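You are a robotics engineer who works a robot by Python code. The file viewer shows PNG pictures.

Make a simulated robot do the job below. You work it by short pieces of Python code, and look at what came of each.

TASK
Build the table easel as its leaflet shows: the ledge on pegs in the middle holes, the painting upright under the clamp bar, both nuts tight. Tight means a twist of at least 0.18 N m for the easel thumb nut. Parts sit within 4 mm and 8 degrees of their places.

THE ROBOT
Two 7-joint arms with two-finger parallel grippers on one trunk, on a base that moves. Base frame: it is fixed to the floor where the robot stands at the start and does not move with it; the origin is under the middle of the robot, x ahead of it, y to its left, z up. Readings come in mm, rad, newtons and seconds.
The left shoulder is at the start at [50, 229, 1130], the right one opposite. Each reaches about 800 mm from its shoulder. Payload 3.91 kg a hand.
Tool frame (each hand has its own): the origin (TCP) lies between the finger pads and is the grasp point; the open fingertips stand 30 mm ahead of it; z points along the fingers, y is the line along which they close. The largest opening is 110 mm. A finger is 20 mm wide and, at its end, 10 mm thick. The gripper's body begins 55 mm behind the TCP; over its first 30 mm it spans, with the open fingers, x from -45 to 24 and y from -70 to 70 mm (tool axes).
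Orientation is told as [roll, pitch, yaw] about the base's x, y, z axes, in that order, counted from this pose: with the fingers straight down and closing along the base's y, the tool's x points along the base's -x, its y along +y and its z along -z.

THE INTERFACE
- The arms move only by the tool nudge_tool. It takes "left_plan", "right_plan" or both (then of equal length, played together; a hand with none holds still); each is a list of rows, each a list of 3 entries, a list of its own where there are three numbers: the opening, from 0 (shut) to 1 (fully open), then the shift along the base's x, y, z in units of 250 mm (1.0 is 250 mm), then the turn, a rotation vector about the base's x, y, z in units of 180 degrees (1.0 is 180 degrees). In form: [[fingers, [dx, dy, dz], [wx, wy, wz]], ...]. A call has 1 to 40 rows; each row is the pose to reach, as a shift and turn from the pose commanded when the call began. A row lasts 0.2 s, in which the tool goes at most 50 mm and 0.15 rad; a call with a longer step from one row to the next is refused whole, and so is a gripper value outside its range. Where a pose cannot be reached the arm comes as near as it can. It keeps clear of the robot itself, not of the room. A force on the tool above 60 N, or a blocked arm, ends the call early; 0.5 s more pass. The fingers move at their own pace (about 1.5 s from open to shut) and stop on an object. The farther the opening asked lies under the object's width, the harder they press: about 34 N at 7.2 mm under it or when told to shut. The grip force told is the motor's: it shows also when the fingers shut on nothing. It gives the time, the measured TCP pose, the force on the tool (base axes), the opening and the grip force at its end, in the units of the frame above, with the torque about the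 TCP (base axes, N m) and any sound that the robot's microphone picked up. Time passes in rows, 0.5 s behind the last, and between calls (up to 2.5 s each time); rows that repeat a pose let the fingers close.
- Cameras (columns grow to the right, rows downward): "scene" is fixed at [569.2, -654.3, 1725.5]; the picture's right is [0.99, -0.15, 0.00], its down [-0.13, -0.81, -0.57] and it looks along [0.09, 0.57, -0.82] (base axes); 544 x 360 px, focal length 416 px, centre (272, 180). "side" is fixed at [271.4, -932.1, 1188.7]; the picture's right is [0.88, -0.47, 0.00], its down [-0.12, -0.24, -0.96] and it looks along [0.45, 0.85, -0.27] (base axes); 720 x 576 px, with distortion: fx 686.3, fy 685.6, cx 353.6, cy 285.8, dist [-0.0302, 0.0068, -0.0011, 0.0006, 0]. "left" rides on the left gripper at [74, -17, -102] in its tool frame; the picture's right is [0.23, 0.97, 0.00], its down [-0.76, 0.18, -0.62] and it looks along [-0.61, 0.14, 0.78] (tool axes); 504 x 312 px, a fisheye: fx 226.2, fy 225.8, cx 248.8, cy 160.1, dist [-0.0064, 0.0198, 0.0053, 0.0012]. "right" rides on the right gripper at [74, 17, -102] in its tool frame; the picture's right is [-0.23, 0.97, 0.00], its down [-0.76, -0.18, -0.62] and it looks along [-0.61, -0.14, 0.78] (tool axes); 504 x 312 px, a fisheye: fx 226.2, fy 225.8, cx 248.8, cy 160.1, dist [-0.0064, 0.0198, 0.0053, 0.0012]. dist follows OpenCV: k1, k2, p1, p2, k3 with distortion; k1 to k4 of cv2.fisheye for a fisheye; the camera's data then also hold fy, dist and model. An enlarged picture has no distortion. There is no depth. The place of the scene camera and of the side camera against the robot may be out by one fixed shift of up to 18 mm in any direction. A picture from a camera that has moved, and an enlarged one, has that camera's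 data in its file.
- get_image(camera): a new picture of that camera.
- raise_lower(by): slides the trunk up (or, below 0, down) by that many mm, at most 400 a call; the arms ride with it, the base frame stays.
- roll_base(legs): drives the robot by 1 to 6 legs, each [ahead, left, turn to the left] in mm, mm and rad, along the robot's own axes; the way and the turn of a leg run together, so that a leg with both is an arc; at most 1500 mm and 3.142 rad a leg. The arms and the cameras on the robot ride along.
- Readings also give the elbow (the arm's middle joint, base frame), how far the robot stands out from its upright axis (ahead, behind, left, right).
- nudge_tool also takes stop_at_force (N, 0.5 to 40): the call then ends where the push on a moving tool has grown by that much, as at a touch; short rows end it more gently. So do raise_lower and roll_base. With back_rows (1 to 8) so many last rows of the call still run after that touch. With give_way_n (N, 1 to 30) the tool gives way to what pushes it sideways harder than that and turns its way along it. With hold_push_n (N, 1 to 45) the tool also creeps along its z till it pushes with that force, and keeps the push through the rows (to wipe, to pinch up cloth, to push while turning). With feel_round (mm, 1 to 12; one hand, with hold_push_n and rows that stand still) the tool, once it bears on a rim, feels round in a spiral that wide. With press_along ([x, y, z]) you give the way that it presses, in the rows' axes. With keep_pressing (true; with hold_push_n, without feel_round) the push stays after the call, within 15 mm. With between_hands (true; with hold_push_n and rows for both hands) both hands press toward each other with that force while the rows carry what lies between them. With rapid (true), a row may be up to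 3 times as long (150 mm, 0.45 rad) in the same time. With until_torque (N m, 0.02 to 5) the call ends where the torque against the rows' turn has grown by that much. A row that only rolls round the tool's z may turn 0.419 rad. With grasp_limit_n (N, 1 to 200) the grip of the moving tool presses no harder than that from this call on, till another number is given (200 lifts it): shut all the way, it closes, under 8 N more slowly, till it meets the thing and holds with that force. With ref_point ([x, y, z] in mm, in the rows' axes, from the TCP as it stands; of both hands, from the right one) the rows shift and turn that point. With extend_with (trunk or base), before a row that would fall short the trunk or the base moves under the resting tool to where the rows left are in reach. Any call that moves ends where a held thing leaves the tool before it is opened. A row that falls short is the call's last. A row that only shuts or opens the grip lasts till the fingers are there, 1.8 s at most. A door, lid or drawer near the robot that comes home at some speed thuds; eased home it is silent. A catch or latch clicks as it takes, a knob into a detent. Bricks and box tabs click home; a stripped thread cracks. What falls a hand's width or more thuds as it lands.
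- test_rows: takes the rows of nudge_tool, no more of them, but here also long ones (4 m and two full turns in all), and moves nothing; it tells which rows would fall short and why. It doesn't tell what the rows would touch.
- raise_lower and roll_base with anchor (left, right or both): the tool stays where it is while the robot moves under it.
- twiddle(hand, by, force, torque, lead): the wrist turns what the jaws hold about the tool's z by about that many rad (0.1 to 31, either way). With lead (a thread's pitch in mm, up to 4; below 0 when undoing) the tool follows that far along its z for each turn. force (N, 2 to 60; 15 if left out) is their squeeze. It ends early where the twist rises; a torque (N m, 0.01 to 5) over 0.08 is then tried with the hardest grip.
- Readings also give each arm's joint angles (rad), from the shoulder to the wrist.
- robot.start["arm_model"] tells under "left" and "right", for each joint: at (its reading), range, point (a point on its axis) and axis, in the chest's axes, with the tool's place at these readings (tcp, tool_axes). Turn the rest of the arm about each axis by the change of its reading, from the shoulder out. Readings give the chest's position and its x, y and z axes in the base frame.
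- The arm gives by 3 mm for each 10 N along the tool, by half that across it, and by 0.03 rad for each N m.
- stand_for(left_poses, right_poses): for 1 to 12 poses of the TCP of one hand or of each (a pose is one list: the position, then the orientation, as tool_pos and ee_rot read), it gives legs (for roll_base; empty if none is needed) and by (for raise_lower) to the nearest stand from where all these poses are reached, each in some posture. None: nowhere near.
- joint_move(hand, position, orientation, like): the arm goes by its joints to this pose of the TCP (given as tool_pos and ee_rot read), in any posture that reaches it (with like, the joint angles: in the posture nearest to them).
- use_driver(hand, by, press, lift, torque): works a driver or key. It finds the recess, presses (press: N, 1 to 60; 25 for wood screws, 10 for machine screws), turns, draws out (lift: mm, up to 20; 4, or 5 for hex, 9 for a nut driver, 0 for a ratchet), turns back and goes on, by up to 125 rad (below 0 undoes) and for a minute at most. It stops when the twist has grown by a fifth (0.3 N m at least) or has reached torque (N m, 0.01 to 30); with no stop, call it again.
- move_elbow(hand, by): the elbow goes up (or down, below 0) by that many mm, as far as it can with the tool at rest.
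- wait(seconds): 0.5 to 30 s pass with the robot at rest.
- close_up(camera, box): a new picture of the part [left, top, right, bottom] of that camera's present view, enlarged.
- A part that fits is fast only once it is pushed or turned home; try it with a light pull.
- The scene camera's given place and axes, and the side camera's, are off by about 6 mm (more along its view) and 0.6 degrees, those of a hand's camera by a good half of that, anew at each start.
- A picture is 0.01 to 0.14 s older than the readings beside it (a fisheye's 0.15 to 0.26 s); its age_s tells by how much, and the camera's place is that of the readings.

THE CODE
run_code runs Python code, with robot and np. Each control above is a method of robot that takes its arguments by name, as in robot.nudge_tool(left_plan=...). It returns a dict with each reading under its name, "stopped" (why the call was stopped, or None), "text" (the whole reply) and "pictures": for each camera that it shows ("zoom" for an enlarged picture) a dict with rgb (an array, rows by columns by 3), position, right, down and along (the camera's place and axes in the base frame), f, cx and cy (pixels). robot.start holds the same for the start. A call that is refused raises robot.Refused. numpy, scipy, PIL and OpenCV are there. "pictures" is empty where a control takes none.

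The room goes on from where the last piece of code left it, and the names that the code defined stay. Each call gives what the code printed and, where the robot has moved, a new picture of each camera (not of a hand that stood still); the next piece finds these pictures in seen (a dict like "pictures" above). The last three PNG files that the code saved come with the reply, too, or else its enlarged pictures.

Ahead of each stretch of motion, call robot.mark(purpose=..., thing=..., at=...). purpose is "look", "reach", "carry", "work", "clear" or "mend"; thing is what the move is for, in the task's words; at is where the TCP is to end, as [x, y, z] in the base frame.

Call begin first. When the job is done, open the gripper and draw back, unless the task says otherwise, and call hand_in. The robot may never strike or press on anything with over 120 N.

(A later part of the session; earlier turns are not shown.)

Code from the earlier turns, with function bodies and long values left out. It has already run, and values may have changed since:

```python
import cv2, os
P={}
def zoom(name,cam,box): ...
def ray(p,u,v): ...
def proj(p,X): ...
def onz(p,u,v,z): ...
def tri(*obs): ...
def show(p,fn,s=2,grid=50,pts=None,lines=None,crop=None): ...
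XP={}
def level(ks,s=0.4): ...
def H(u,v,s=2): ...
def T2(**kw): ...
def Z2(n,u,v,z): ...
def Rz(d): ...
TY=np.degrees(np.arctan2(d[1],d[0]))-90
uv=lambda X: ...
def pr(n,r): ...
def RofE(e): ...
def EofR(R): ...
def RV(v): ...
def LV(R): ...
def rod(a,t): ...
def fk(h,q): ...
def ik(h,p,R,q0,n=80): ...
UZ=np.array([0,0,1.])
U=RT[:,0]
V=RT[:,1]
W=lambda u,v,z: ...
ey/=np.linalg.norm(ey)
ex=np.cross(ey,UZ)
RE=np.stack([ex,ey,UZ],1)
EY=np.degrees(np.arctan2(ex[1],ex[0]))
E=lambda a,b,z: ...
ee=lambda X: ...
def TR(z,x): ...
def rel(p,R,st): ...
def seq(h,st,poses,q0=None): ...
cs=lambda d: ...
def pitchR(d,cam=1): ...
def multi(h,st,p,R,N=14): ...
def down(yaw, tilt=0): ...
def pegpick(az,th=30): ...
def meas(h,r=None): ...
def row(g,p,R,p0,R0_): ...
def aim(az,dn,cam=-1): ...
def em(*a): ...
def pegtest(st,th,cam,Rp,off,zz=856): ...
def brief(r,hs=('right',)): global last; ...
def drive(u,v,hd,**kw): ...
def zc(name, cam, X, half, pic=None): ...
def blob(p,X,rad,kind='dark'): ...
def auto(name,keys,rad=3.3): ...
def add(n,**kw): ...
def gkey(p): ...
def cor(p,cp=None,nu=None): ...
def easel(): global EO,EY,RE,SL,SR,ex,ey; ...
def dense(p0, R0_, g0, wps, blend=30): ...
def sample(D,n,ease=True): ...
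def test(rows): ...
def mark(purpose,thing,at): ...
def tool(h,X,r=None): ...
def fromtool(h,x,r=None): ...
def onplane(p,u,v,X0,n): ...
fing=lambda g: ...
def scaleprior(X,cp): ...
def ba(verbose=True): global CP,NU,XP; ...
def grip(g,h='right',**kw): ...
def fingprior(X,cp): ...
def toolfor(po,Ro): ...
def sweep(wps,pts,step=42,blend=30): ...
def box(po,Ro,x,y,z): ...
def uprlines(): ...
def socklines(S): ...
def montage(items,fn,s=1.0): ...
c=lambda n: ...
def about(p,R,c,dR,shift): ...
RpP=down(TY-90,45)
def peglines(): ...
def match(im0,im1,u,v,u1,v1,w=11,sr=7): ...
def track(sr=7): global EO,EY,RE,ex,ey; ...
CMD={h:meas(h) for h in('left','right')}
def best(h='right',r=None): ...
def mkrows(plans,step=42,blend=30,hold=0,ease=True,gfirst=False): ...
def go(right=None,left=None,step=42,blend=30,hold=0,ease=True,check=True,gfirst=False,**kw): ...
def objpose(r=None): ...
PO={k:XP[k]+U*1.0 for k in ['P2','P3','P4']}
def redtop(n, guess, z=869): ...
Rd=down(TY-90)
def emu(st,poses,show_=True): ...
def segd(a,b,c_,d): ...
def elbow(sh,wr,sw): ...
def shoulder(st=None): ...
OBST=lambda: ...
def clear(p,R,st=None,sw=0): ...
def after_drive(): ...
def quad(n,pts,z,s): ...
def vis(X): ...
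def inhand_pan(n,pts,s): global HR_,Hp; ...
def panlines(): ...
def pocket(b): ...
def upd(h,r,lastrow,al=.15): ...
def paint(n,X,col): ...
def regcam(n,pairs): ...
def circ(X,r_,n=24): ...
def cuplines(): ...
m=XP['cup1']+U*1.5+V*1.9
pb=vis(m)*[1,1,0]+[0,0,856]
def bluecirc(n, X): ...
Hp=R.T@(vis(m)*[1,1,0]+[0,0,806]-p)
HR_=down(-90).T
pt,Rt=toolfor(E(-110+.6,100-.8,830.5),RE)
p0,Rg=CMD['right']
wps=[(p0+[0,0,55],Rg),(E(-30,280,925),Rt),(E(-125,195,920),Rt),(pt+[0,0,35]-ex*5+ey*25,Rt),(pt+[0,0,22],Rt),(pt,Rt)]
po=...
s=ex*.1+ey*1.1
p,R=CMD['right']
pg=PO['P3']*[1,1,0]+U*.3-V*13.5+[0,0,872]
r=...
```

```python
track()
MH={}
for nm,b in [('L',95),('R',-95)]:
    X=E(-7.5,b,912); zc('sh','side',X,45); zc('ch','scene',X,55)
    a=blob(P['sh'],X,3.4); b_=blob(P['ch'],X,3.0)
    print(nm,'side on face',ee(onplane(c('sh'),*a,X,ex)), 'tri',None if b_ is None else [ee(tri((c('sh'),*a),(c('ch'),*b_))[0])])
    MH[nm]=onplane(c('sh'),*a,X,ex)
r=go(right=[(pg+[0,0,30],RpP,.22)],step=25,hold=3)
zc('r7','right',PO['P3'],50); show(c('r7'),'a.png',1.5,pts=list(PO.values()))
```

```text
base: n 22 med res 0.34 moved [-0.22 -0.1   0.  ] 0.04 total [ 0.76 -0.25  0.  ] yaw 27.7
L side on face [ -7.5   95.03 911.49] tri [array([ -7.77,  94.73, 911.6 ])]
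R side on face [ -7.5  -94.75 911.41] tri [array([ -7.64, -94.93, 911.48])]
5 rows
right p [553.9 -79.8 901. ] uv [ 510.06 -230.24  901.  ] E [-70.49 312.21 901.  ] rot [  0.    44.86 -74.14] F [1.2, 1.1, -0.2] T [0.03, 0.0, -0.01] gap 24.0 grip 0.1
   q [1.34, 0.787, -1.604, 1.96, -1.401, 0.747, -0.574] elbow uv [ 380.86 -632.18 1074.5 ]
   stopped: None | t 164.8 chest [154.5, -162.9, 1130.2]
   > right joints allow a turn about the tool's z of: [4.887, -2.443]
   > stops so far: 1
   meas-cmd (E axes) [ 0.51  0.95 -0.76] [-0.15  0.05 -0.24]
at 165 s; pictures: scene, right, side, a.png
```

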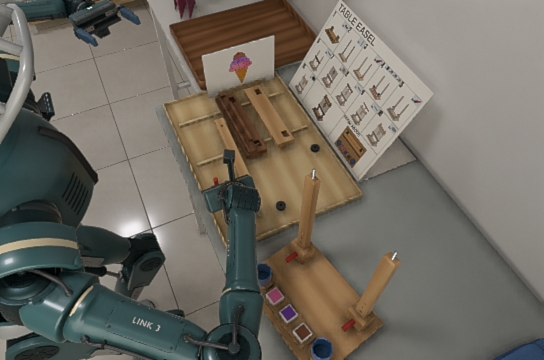

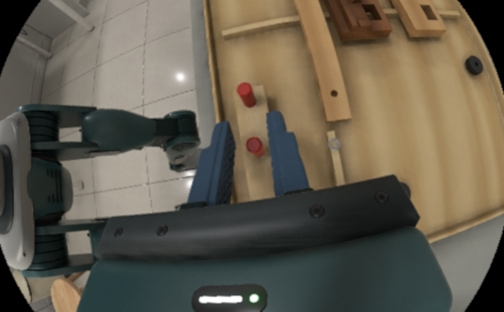

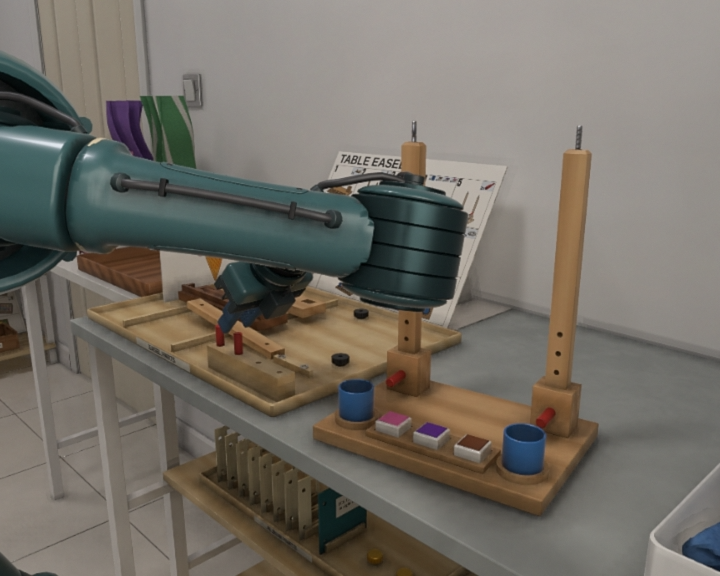

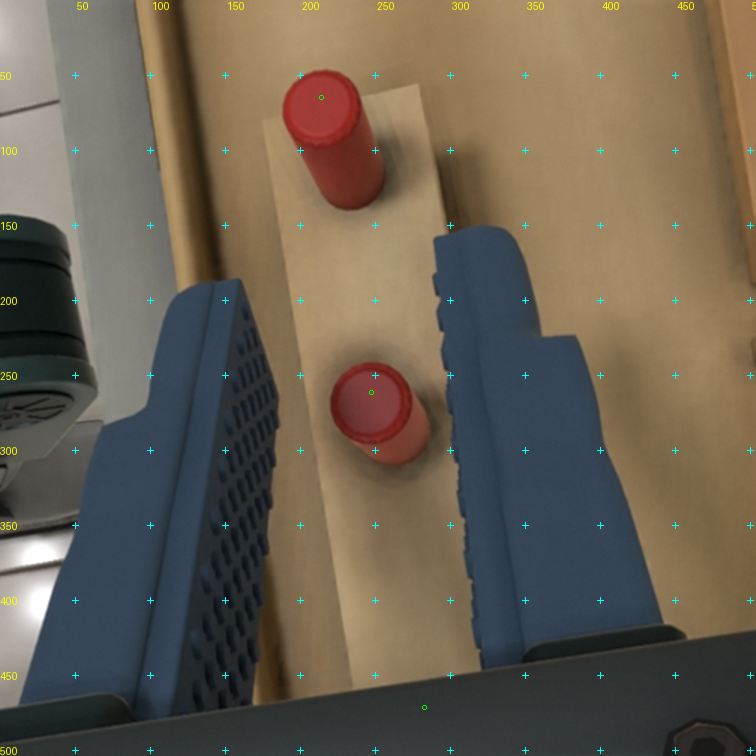

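```python
def pickpeg(x1):
    global Hp,HR_
    x1=vis(x1); pg=x1*[1,1,0]-V*13+[0,0,872]
    go(right=[(pg+[0,0,20],RpP),(pg,RpP)],step=12,blend=6)
    grip(0,grasp_limit_n=200)
    p,R=best(); Hp=R.T@(x1*[1,1,0]+[0,0,840]-p); print('in hand',Hp); Hp[1]=0
    HR_=R.T@np.stack([-UZ,np.cross(V*-1,-UZ),-V],1)
x1=redtop('r7',H(371,402,1.5)); print(uv(x1)); pickpeg(x1)
hole=MH['R']
pt,Rt=toolfor(hole-ex*(30+4)-ey*.7,RE)
p0,Rg=CMD['right']
wps=[(p0+[0,0,62],Rg),(W(490,-400,965),RV(LV(Rt@Rg.T)*.65)@Rg),(pt-ex*55+ey*30+[0,0,25],Rt),(pt-ex*25,Rt),(pt,Rt)]
sweep(wps,[(30,0,0)],blend=22)
mark('carry','peg',pt+ex*34)
r=go(right=wps,step=34,blend=22,hold=3)
if r:
    po,Ro=objpose(); print(ee(po),np.degrees(LV(RE.T@Ro)))
    zc('s9','side',hole-ex*20,45); zc('l9','left',hole-ex*10,30); zc('c9','scene',hole-ex*10,50)
    show(c('s9'),'a.png',1.5,lines=peglines(),pts=[hole])
    montage([(P[n],dict(lines=peglines(),pts=[hole])) for n in['l9','c9']],'b.png',1.5)
```

```text
[ 508.74 -220.63  869.  ]
4 rows
right p [553.3 -84.6 871.9] uv [ 508.15 -234.69  871.9 ] E [-73.26 308.24 871.9 ] rot [ -0.11  44.86 -74.14] F [-0.1, -0.1, 0.5] T [-0.02, 0.0, 0.01] gap 24.0 grip 0.0
   q [1.281, 0.784, -1.625, 1.932, -1.429, 0.709, -0.62] elbow uv [ 377.19 -634.45 1061.9 ]
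   stopped: None | t 165.9 chest [154.5, -162.9, 1130.2]
   > right joints allow a turn about the tool's z of: [4.887, -2.269]
   > stops so far: 1
   meas-cmd (E axes) [-0.4  -0.28  0.1 ] [-0.16  0.09 -0.16]
right p [553.7 -85.6 872.8] uv [ 508.26 -235.76  872.8 ] E [-73.37 307.16 872.8 ] rot [ -0.11  44.86 -74.14] F [-0.2, -0.2, 0.6] T [-0.02, -0.03, 0.01] gap 10.3 grip 33.7
   q [1.279, 0.784, -1.625, 1.93, -1.428, 0.709, -0.621] elbow uv [ 377.19 -634.45 1061.9 ]
   stopped: None | t 166.7 chest [154.5, -162.9, 1130.2]
   > right joints allow a turn about the tool's z of: [4.887, -2.269]
   > stops so far: 1
in hand [-12.66   0.22  32.68]
[ 508. -238.  931.] [array([ 509., -225.,  869.])]
[ 506. -259.  939.] [array([ 512., -251.,  876.])]
[ 503. -280.  943.] [array([ 516., -277.,  880.])]
[ 501. -301.  946.] [array([ 521., -302.,  886.])]
[ 499. -323.  950.] [array([ 525., -326.,  893.])]
[ 496. -344.  954.] [array([ 530., -349.,  901.])]
[ 494. -365.  958.] [array([ 534., -370.,  909.])]
[ 492. -386.  962.] [array([ 537., -391.,  919.])]
[ 493. -417.  964.] [array([ 544., -420.,  926.])]
[ 502. -467.  960.] [array([ 558., -468.,  929.])]
[ 512. -517.  957.] [array([ 570., -514.,  932.])]
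[ 521. -568.  953.] [array([ 581., -560.,  934.])]
[ 539. -617.  944.] [array([ 599., -605.,  930.])]
[ 589. -630.  925.] [array([ 650., -618.,  911.])]
29 rows
right p [ 739.9 -441.2  926.3] uv [ 588.57 -629.04  926.3 ] E [-73.84 -94.23 926.3 ] rot [  0.4  -45.15  27.33] F [0.7, 0.3, 0.4] T [0.02, -0.01, 0.03] gap 10.3 grip 34.1
   q [1.443, 1.562, -1.663, 1.906, -1.829, 0.586, -2.88] elbow uv [ 175.12 -737.77 1122.8 ]
   stopped: None | t 172.6 chest [155.0, -162.5, 1127.4]
   > right joints allow a turn about the tool's z of: [5.76, 0.0]
   > stops so far: 1
   meas-cmd (E axes) [-0.02  0.79  0.59] [ 0.09 -0.04  0.01]
[-41.51 -94.63 912.02] [ 0.09 -0.04  0.01]
at 173 s; pictures: scene, right, side, a.png, b.png
```

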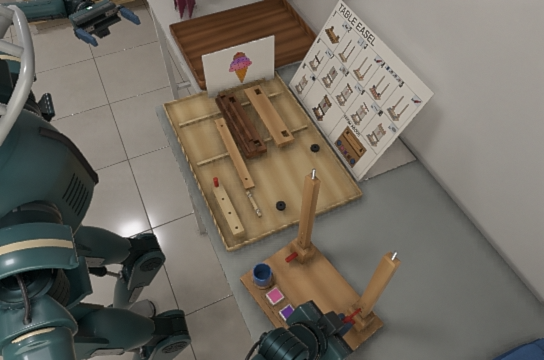

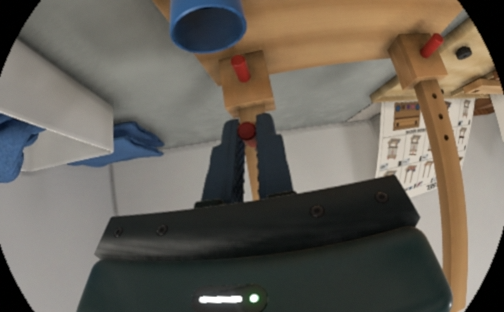

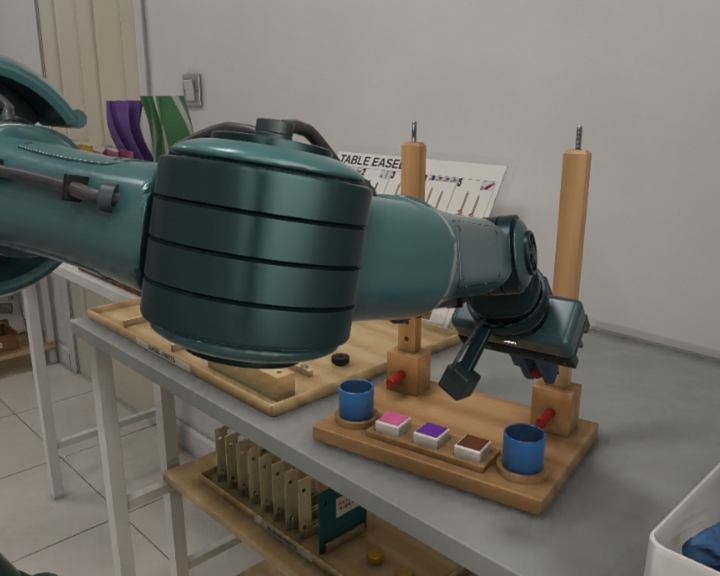

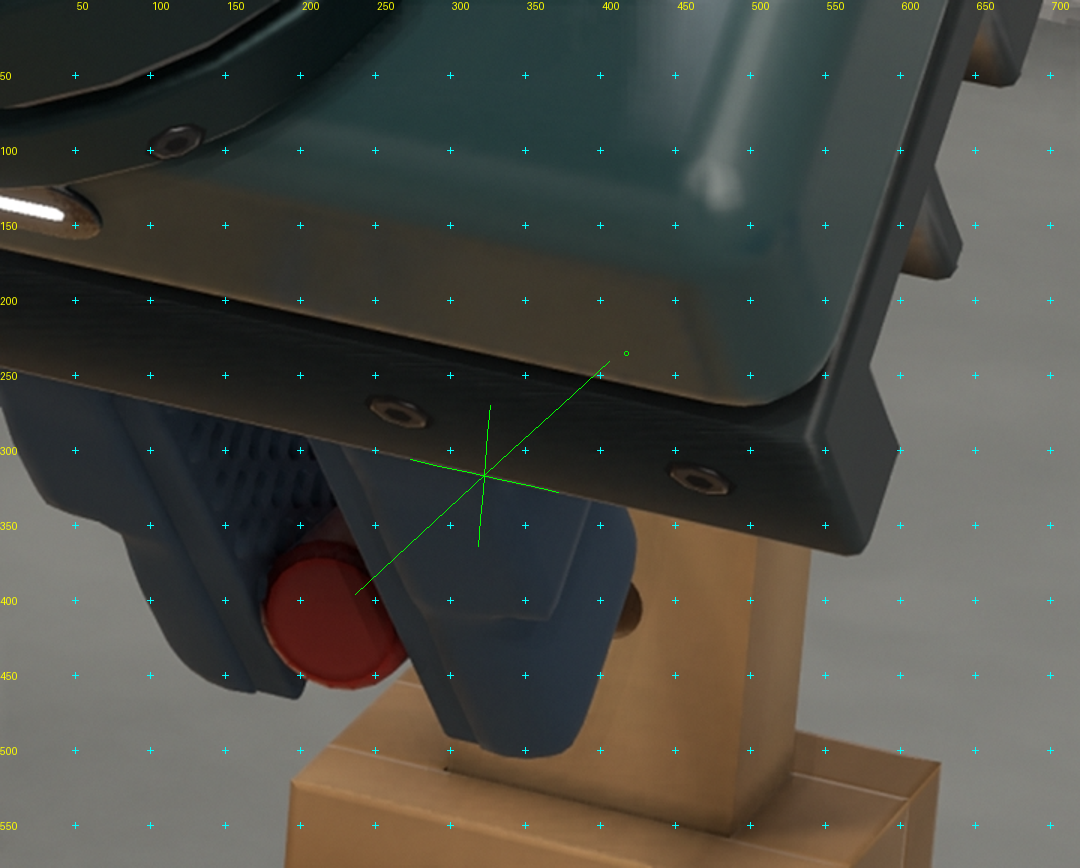

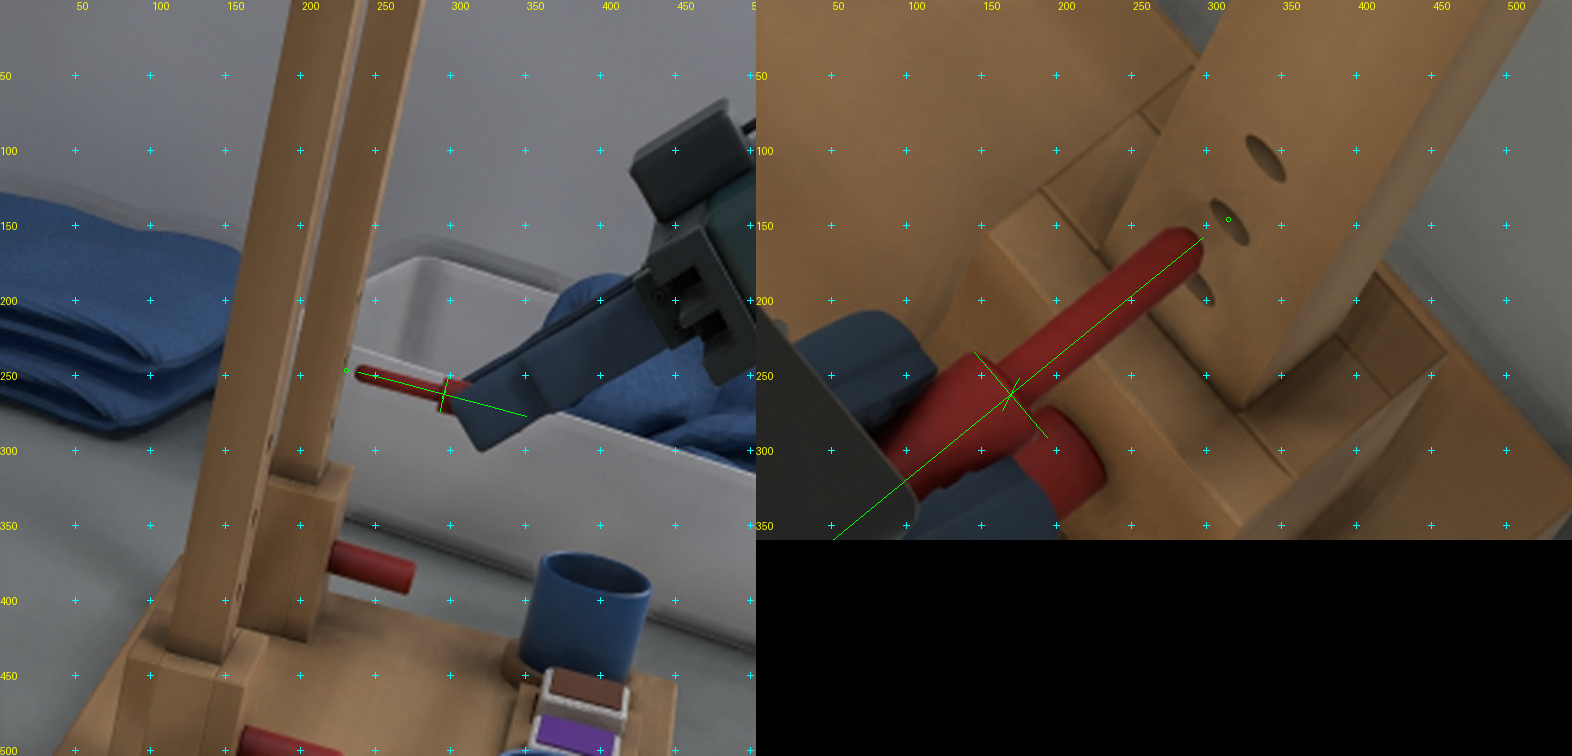

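```python
def pegfix(scene_tip,side_head,scene_hole,hole):
    q=dict(c('s9')); q['position']=q['position']+ex*56
    tp,e=tri((q,*H(*side_head,1.5)),(c('c9'),*H(*scene_tip,1.5)))
    hl=onz(c('c9'),*H(*scene_hole,1.5),hole[2]); print('tip',ee(tp),e,'hole',ee(hl),ee(hole)); return ee(hl)-ee(tp)
d=pegfix((424,251),(333,618),(474,222),hole); print(d)
lag=np.array([0,.79,.59]); s=RE@((d+lag*.9)*[0,1,1]); print(RE.T@s)
p,R=CMD['right']
mark('work','peg',p+ex*34)
r=go(right=[(p+s+ex*1,R),(p+s+ex*(d[0]+27+.2),R)],step=3,blend=0,ease=False,stop_at_force=4)
zc('c9','scene',hole-ex*5,50); zc('l9','left',hole-ex*10,30)
montage([(P[n],dict(pts=[hole])) for n in['l9','c9']],'b.png',1.3)
```

```text
tip [-13.95 -93.37 909.48] [0.4, 0.4] hole [ -7.58 -95.04 911.41] [ -7.5  -94.75 911.41]
[ 6.37 -1.67  1.93]
[ 0.   -0.96  2.46]
12 rows
right p [ 770.  -426.7  928.2] uv [ 621.51 -623.46  928.2 ] E [-40.45 -95.39 928.2 ] rot [  0.4  -44.92  27.39] F [-0.7, 0.5, -1.7] T [-0.04, 0.01, -0.01] gap 10.3 grip 33.6
   q [1.443, 1.456, -1.641, 1.806, -1.815, 0.611, -2.878] elbow uv [ 209.59 -734.09 1118.9 ]
   stopped: None | t 175.4 chest [155.1, -162.5, 1127.4]
   > right joints allow a turn about the tool's z of: [5.76, 0.0]
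   > stops so far: 1
   meas-cmd (E axes) [-0.36  0.39 -0.36] [ 0.09  0.24 -0.  ]
at 176 s; pictures: scene, right, side, b.png
```

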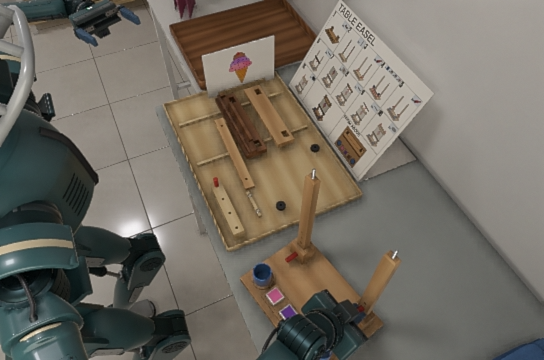

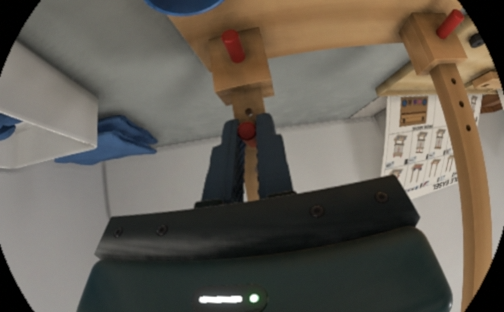

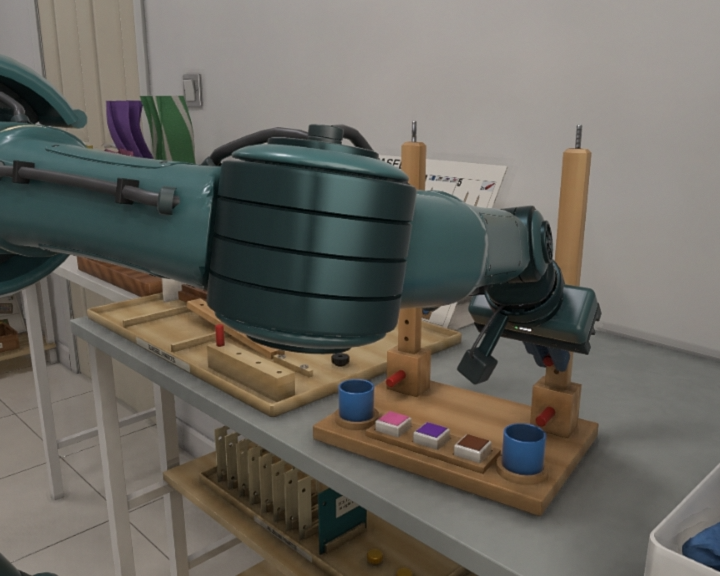

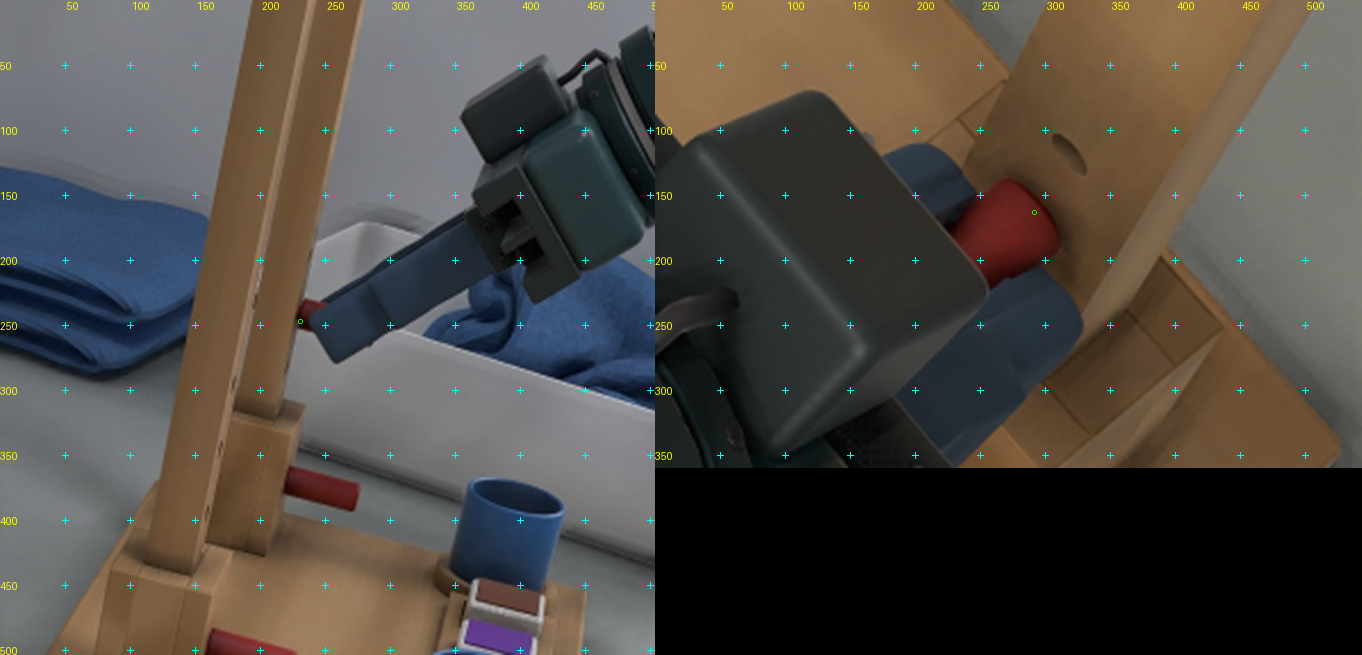

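```python
p,R=CMD['right']
mark('clear','peg',p-R[:,2]*45)
grip(.22)
pg=PO['P4']*[1,1,0]-V*14.5+[0,0,872]
wps=[(p-R[:,2]*45,R,.22),(W(490,-420,975),RV(LV(RpP@R.T)*.4)@R,.22),(pg+[0,0,70]-V*25,RpP,.22),(pg+[0,0,30],RpP,.22)]
mark('reach','peg',pg)
r=go(right=wps,blend=30,hold=3)
if r:
    zc('r7','right',PO['P4'],50); zc('s7','side',E(-20,-95,890),60)
    show(c('r7'),'a.png',1.5,pts=list(PO.values()));show(c('s7'),'b.png',1.2,pts=[hole,hole-ex*29])
```

```text
right p [ 772.8 -427.1  929.3] uv [ 624.09 -624.62  929.3 ] E [-38.15 -97.05 929.3 ] rot [  0.34 -45.09  27.1 ] F [0.8, 0.3, -0.1] T [0.01, 0.02, -0.01] gap 24.4 grip 0.0
   q [1.445, 1.454, -1.641, 1.801, -1.81, 0.611, -2.883] elbow uv [ 207.67 -733.53 1121.1 ]
   stopped: None | t 176.3 chest [155.0, -162.5, 1127.4]
   > right joints allow a turn about the tool's z of: [5.76, 0.0]
   > stops so far: 1
23 rows
right p [542.3 -40.6 901.7] uv [ 509.78 -189.36  901.7 ] E [-62.54 352.31 901.7 ] rot [  0.23  44.92 -73.51] F [-0.1, -0.5, -0.4] T [0.02, -0.01, -0.03] gap 24.4 grip 0.0
   q [1.285, 0.658, -1.536, 1.92, -1.524, 0.78, -0.449] elbow uv [ 401.09 -602.83 1054.5 ]
   stopped: None | t 181.1 chest [155.8, -161.6, 1130.3]
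   > right joints allow a turn about the tool's z of: [3.491, -2.443]
   > stops so far: 1
   meas-cmd (E axes) [ 1.16 -0.94  0.08] [-0.12 -0.21  0.17]
at 181 s; pictures: scene, right, side, a.png, b.png
```

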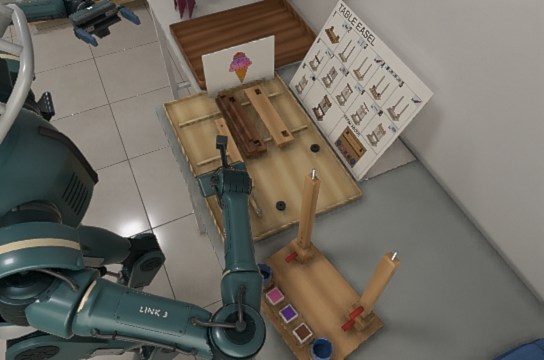

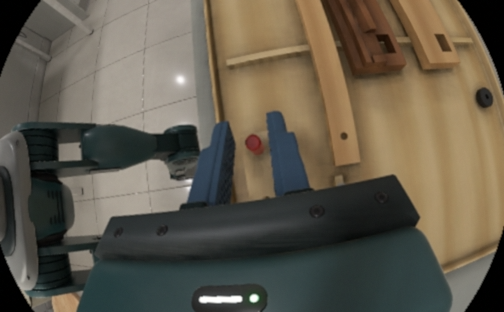

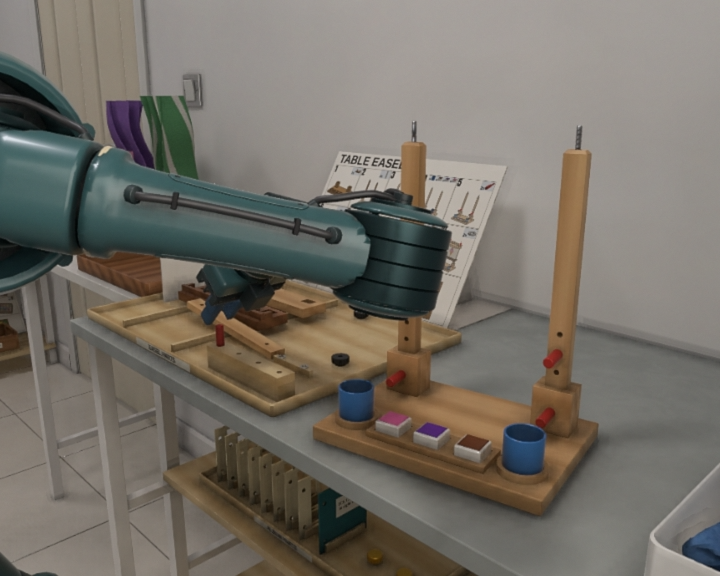

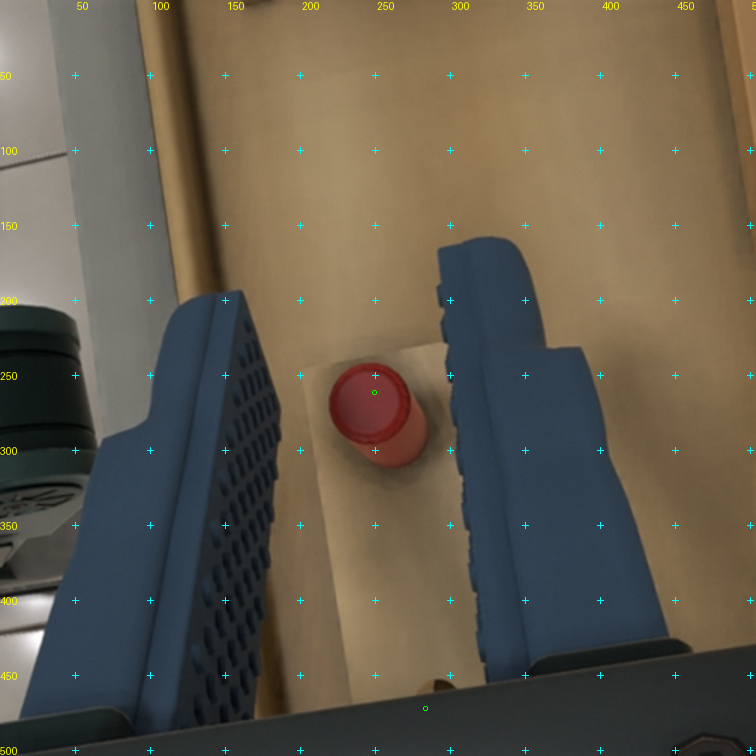

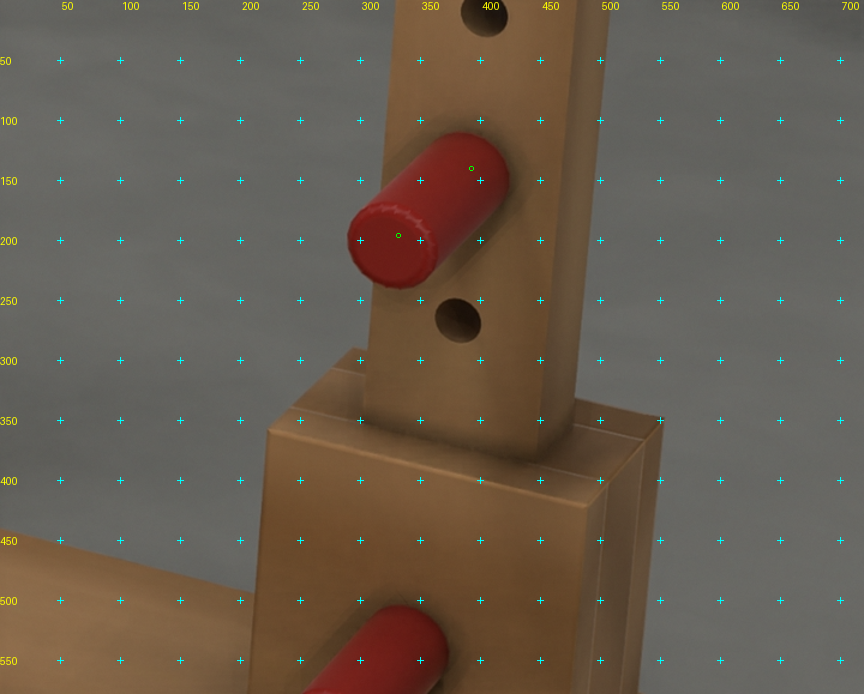

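```python
import inspect
x1=redtop('r7',H(370,403,1.5)); print(x1, uv(x1)); print(meas('right'))
show(c('r7'),'a.png',1.5,pts=[x1])
```

```text
[537.01 -27.77 869.  ] [ 508.26 -175.57  869.  ]
(array([542.3, -40.6, 901.7]), array([[-0.2 ,  0.96, -0.2 ],
       [ 0.68,  0.28,  0.68],
       [ 0.71,  0.  , -0.71]]))
at 181 s; pictures: a.png
```

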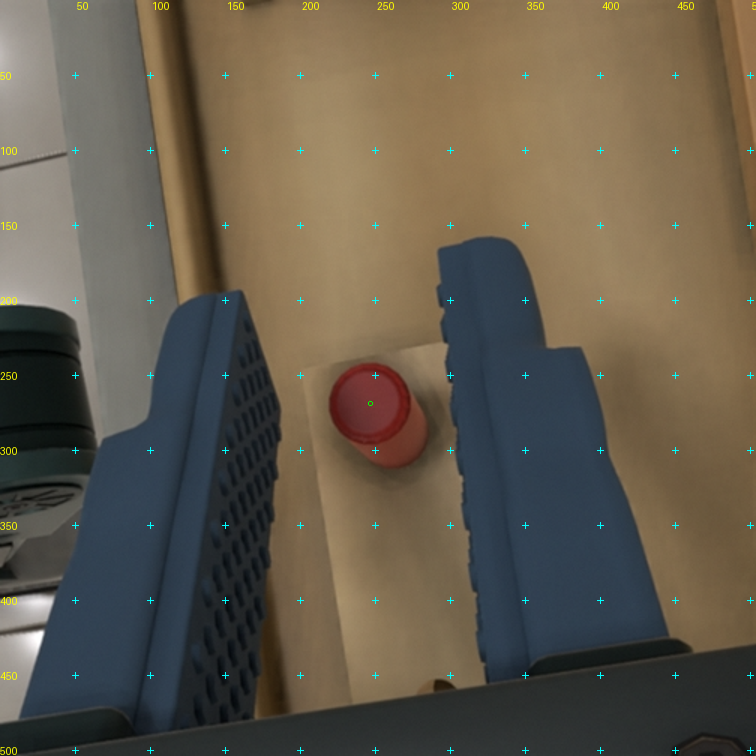

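```python
mark('reach','peg',x1)
pickpeg(x1)
hole=MH['L']; pt,Rt=toolfor(hole-ex*34,RE)
p0,Rg=CMD['right']
print(pt,uv(pt),uv(p0))
wp=[(p0+[0,0,62],Rg,0),(W(490,-350,965),RV(LV(Rt@Rg.T)*.7)@Rg,0),(pt-ex*45+[0,0,25],Rt,0),(pt-ex*25,Rt,0),(pt,Rt,0)]
for p,R,g in wp: print(clear(p,R))
mark('carry','peg',pt)
r=go(right=wp,hold=3)
zc('s9','side',hole-ex*20,45); zc('c9','scene',hole-ex*10,50)
show(c('s9'),'a.png',1.5,pts=[hole,objpose()[0]]); show(c('c9'),'b.png',1.5,pts=[hole,objpose()[0],objpose()[0]+ex*30])
```

```text
4 rows
right p [541.4 -38.6 870.9] uv [ 509.47 -187.19  870.9 ] E [-62.41 354.49 870.9 ] rot [  0.4   44.92 -73.4 ] F [-0.1, 1.1, -0.1] T [0.0, 0.01, 0.0] gap 24.4 grip 0.1
   q [1.229, 0.644, -1.56, 1.885, -1.56, 0.74, -0.483] elbow uv [ 397.31 -601.12 1043.1 ]
   stopped: None | t 182.4 chest [155.8, -161.6, 1130.3]
   > right joints allow a turn about the tool's z of: [3.491, -2.443]
   > stops so far: 1
   meas-cmd (E axes) [ 1.33  0.78 -0.04] [-0.11 -0.26  0.17]
right p [541.4 -38.6 870.8] uv [ 509.47 -187.19  870.8 ] E [-62.41 354.49 870.8 ] rot [  0.4   44.92 -73.4 ] F [-0.2, 0.3, 0.3] T [0.02, 0.03, -0.01] gap 10.2 grip 33.2
   q [1.229, 0.644, -1.56, 1.885, -1.56, 0.74, -0.483] elbow uv [ 397.31 -601.12 1043.1 ]
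   stopped: None | t 182.9 chest [155.8, -161.6, 1130.3]
   > right joints allow a turn about the tool's z of: [3.491, -2.443]
   > stops so far: 1
in hand [-14.07  -1.26  31.04]
[ 652.34 -273.54  923.46] [ 550.93 -443.68  923.46] [ 509.03 -188.39  871.99]
(91, 375)
(166, 259)
(201, 232)
(181, 256)
(156, 278)
24 rows
right p [ 650.6 -274.7  923. ] uv [ 548.93 -444.31  923.  ] E [-75.49  94.69 923.  ] rot [ -0.11 -45.09  27.85] F [-0.4, 0.2, 0.2] T [-0.03, -0.01, 0.03] gap 10.1 grip 34.0
   q [1.525, 1.278, -1.817, 2.33, -2.515, 0.941, -1.962] elbow uv [ 262.28 -722.44 1120.1 ]
   stopped: None | t 187.8 chest [155.8, -161.6, 1130.7]
   > right joints allow a turn about the tool's z of: [5.236, -1.222]
   > stops so far: 1
   meas-cmd (E axes) [-1.35 -0.42 -0.4 ] [ 0.1  -0.04 -0.17]
at 188 s; pictures: scene, right, side, a.png, b.png
```

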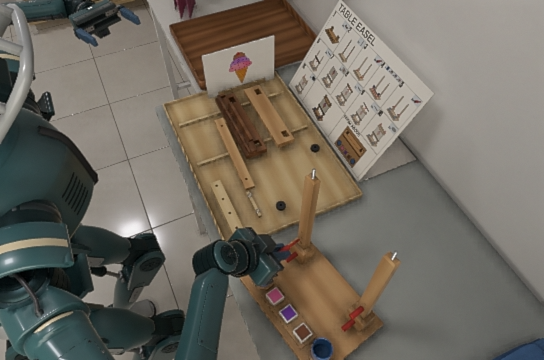

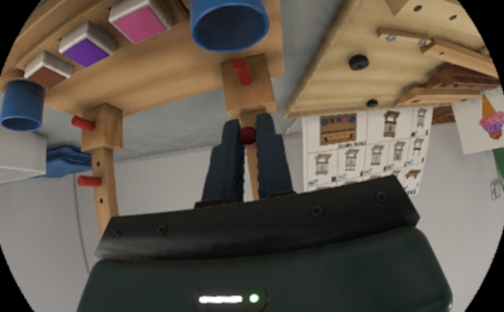

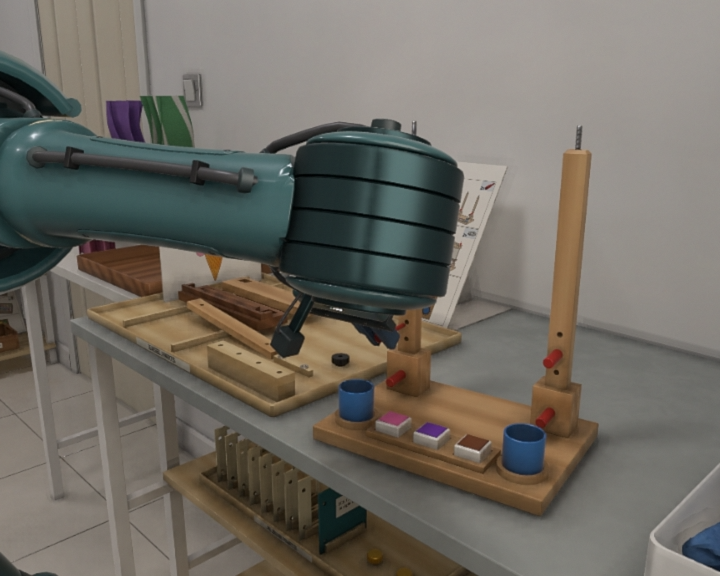

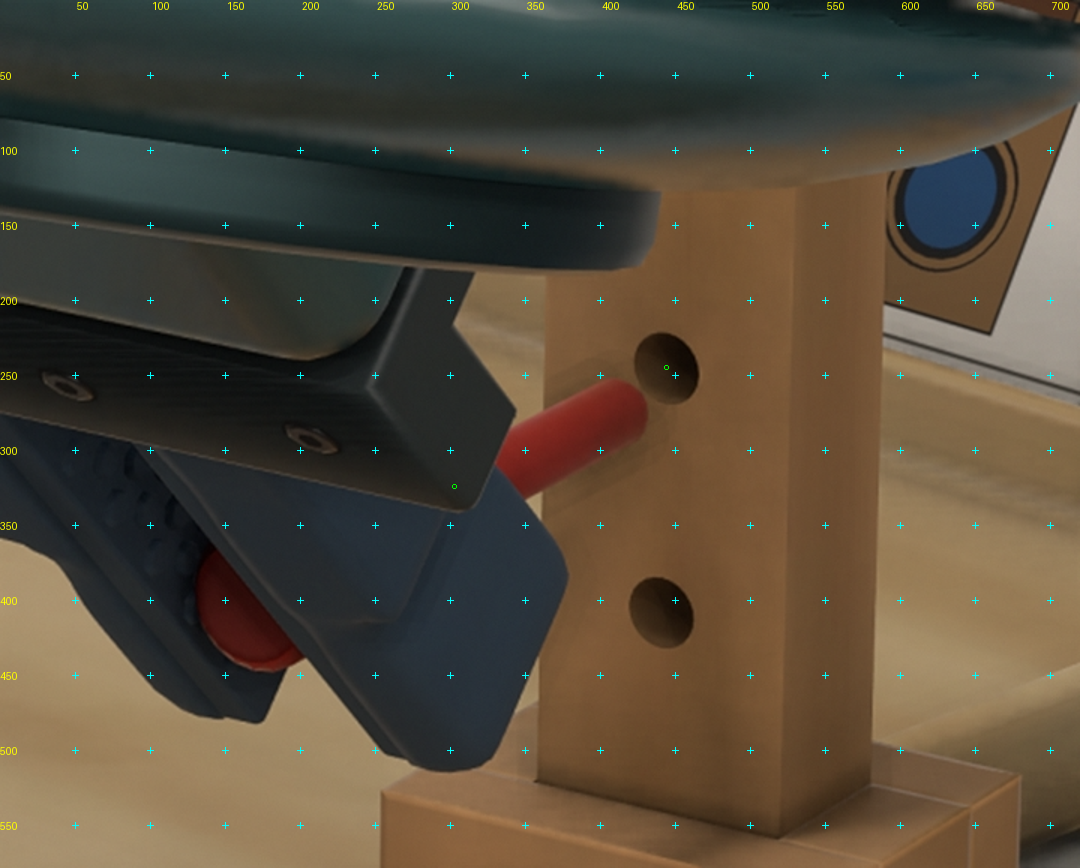

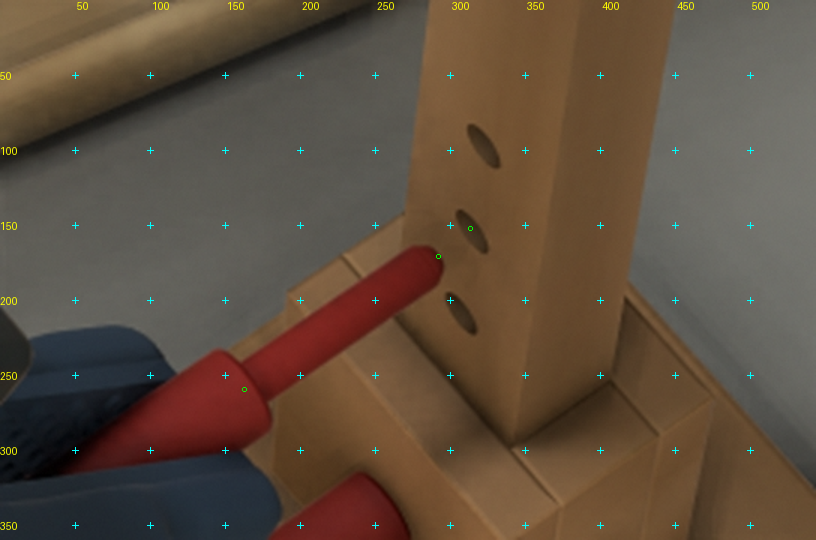

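```python
tp,e=tri((c('s9'),*H(621,408,1.5)),(c('c9'),*H(431,260,1.5)))
hl,e2=tri((c('s9'),*H(666,368,1.5)),(c('c9'),*H(472,231,1.5)))
print(ee(tp),e,ee(hl),e2); d=ee(hl)-ee(tp); print(d)
def circx(X,r,n=24): return [X+r*(np.cos(a)*ey+np.sin(a)*UZ) for a in np.linspace(0,2*np.pi,n+1)]
L=[circx(tp,2.8),circx(tp-ex*1,3.4),circx(hl,3.8),circx(tp-ex*30,6),circx(tp-ex*59,6)]
show(c('s9'),'a.png',1.5,lines=L); show(c('c9'),'b.png',1.5,lines=L)
```

```text
[-13.33  95.75 909.25] [0.3, 0.3] [ -7.57  94.92 911.38] [0.1, 0.1]
[ 5.76 -0.82  2.13]
at 188 s; pictures: a.png, b.png
```

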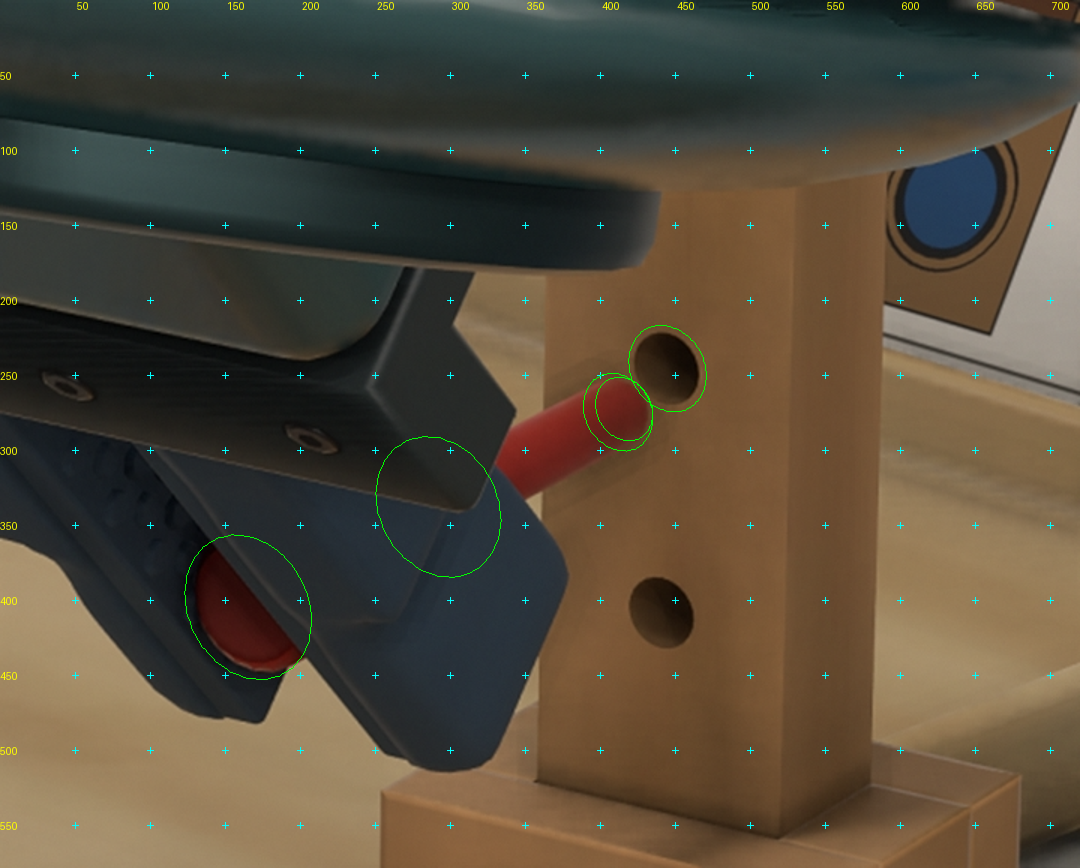

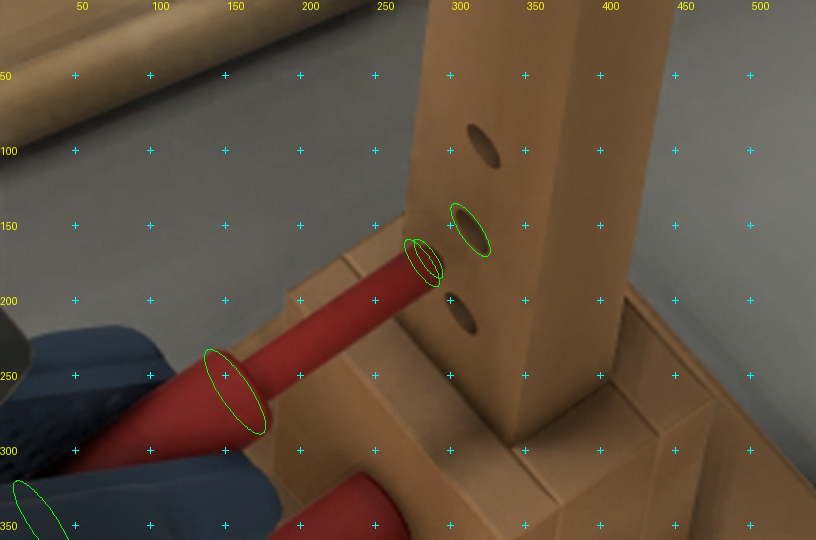

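```python
p0,R0=CMD['right']
dl=ey*(-0.95)+UZ*1.75
p1=p0+dl+ex*0.5; p2=p0+dl+ex*(5.3-1.2+27)
mark('work','peg',p2)
r=go(right=[(p1,R0,0),(p2,R0,0)],step=3,blend=0.5,ease=False,stop_at_force=4)
zc('s9','side',hole-ex*20,45); zc('c9','scene',hole-ex*10,50)
show(c('s9'),'a.png',1.2,pts=[hole]); show(c('c9'),'b.png',1.5,pts=[hole]); print(ee(objpose()[0]))
```

```text
11 rows
right p [ 680.  -259.6  925. ] uv [ 581.37 -437.95  925.  ] E [-42.44  94.39 925.  ] rot [ -0.11 -45.09  27.85] F [0.1, -0.5, -0.3] T [-0.03, 0.0, 0.01] gap 10.1 grip 33.7
   q [1.588, 1.187, -1.845, 2.222, -2.45, 0.918, -1.979] elbow uv [ 286.7  -708.15 1126.8 ]
   stopped: None | t 190.4 chest [155.8, -161.7, 1126.8]
   > right joints allow a turn about the tool's z of: [6.283, -1.396]
   > stops so far: 1
   meas-cmd (E axes) [ 0.68  0.42 -0.55] [ -5.41 -22.06  13.14]
[ -8.52 101.48 925.06]
at 191 s; pictures: scene, right, side, a.png, b.png
```

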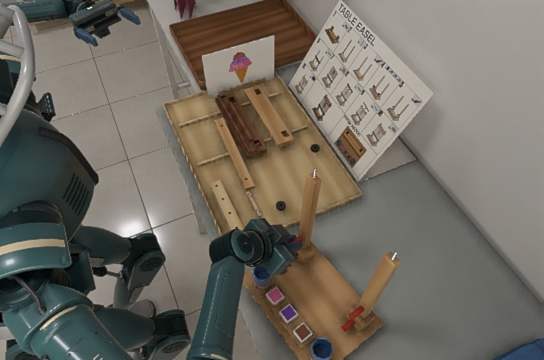

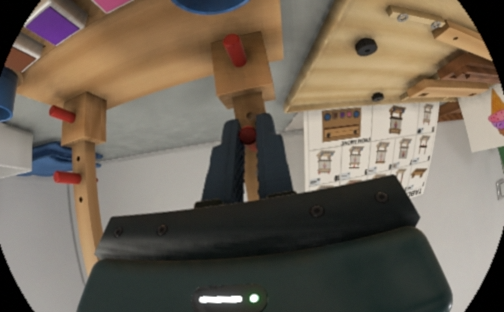

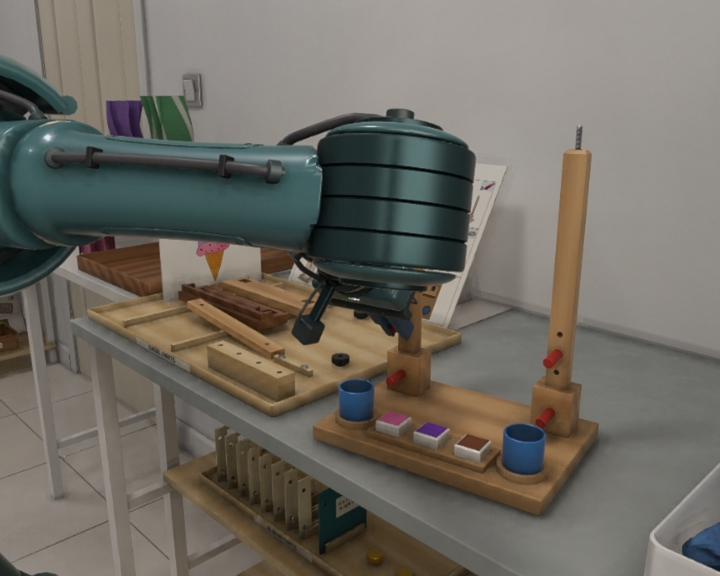

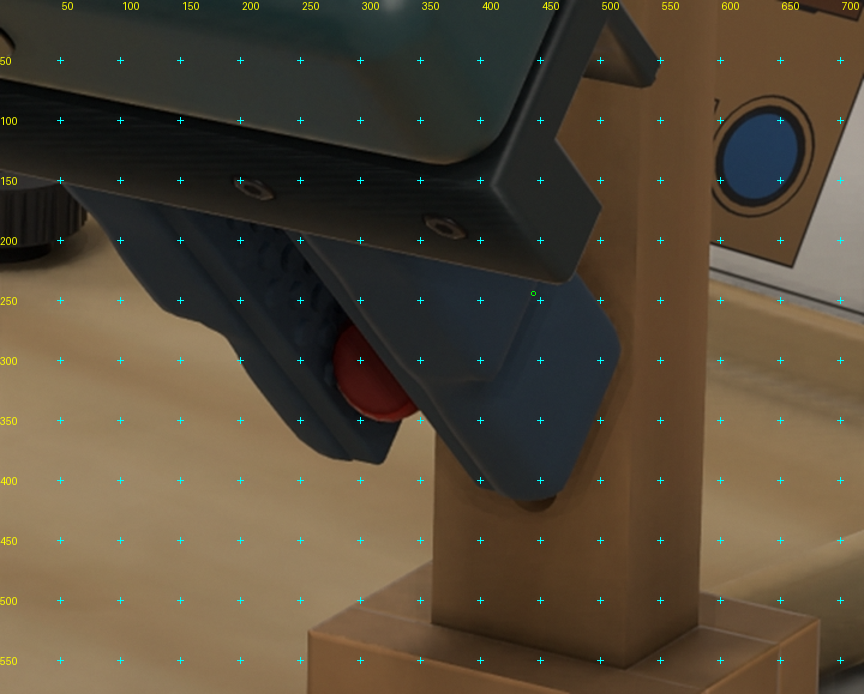

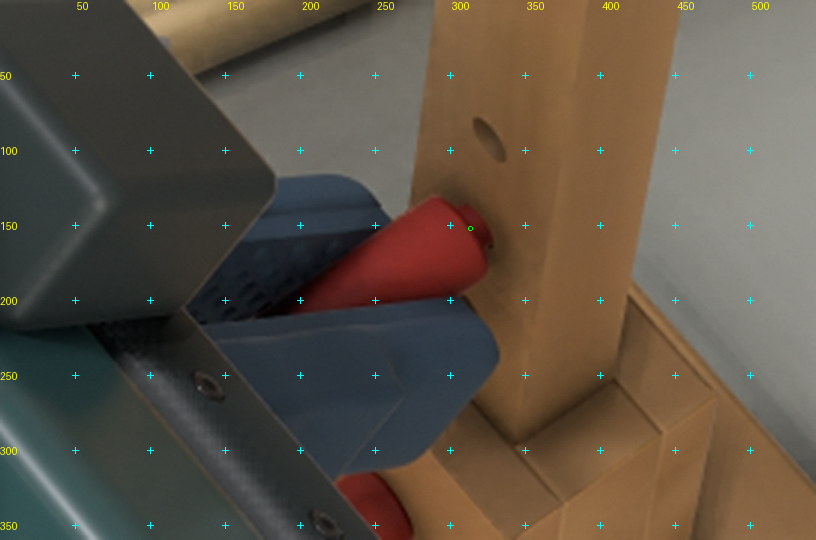

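```python
Rcmd=R0.copy(); R0=np.diag([-1.,1,-1])
CMD['right']=(CMD['right'][0],Rcmd)
print(np.degrees(LV(meas('right')[1]@Rcmd.T)), np.degrees(LV(best()[1]@Rcmd.T)), ee(objpose()[0]))
hR=MH['R']
zc('s10','side',hR-ex*10,40); zc('c10','scene',hR-ex*10,50)
def pl(h,g): return [circx(h-ex*g,5.3),circx(h-ex*(g+29),5.3),circx(h,3.2)]
show(c('s10'),'a.png',1.2,lines=pl(hR,0)); show(c('c10'),'b.png',1.5,lines=pl(hR,0)); show(c('c9'),'c.png',1.5,lines=pl(hole+ex*1,3))
```

```text
[ 0.08  0.   -0.19] [ 0.08  0.06 -0.12] [ -9.93  94.37 912.62]
at 191 s; pictures: a.png, b.png, c.png
```

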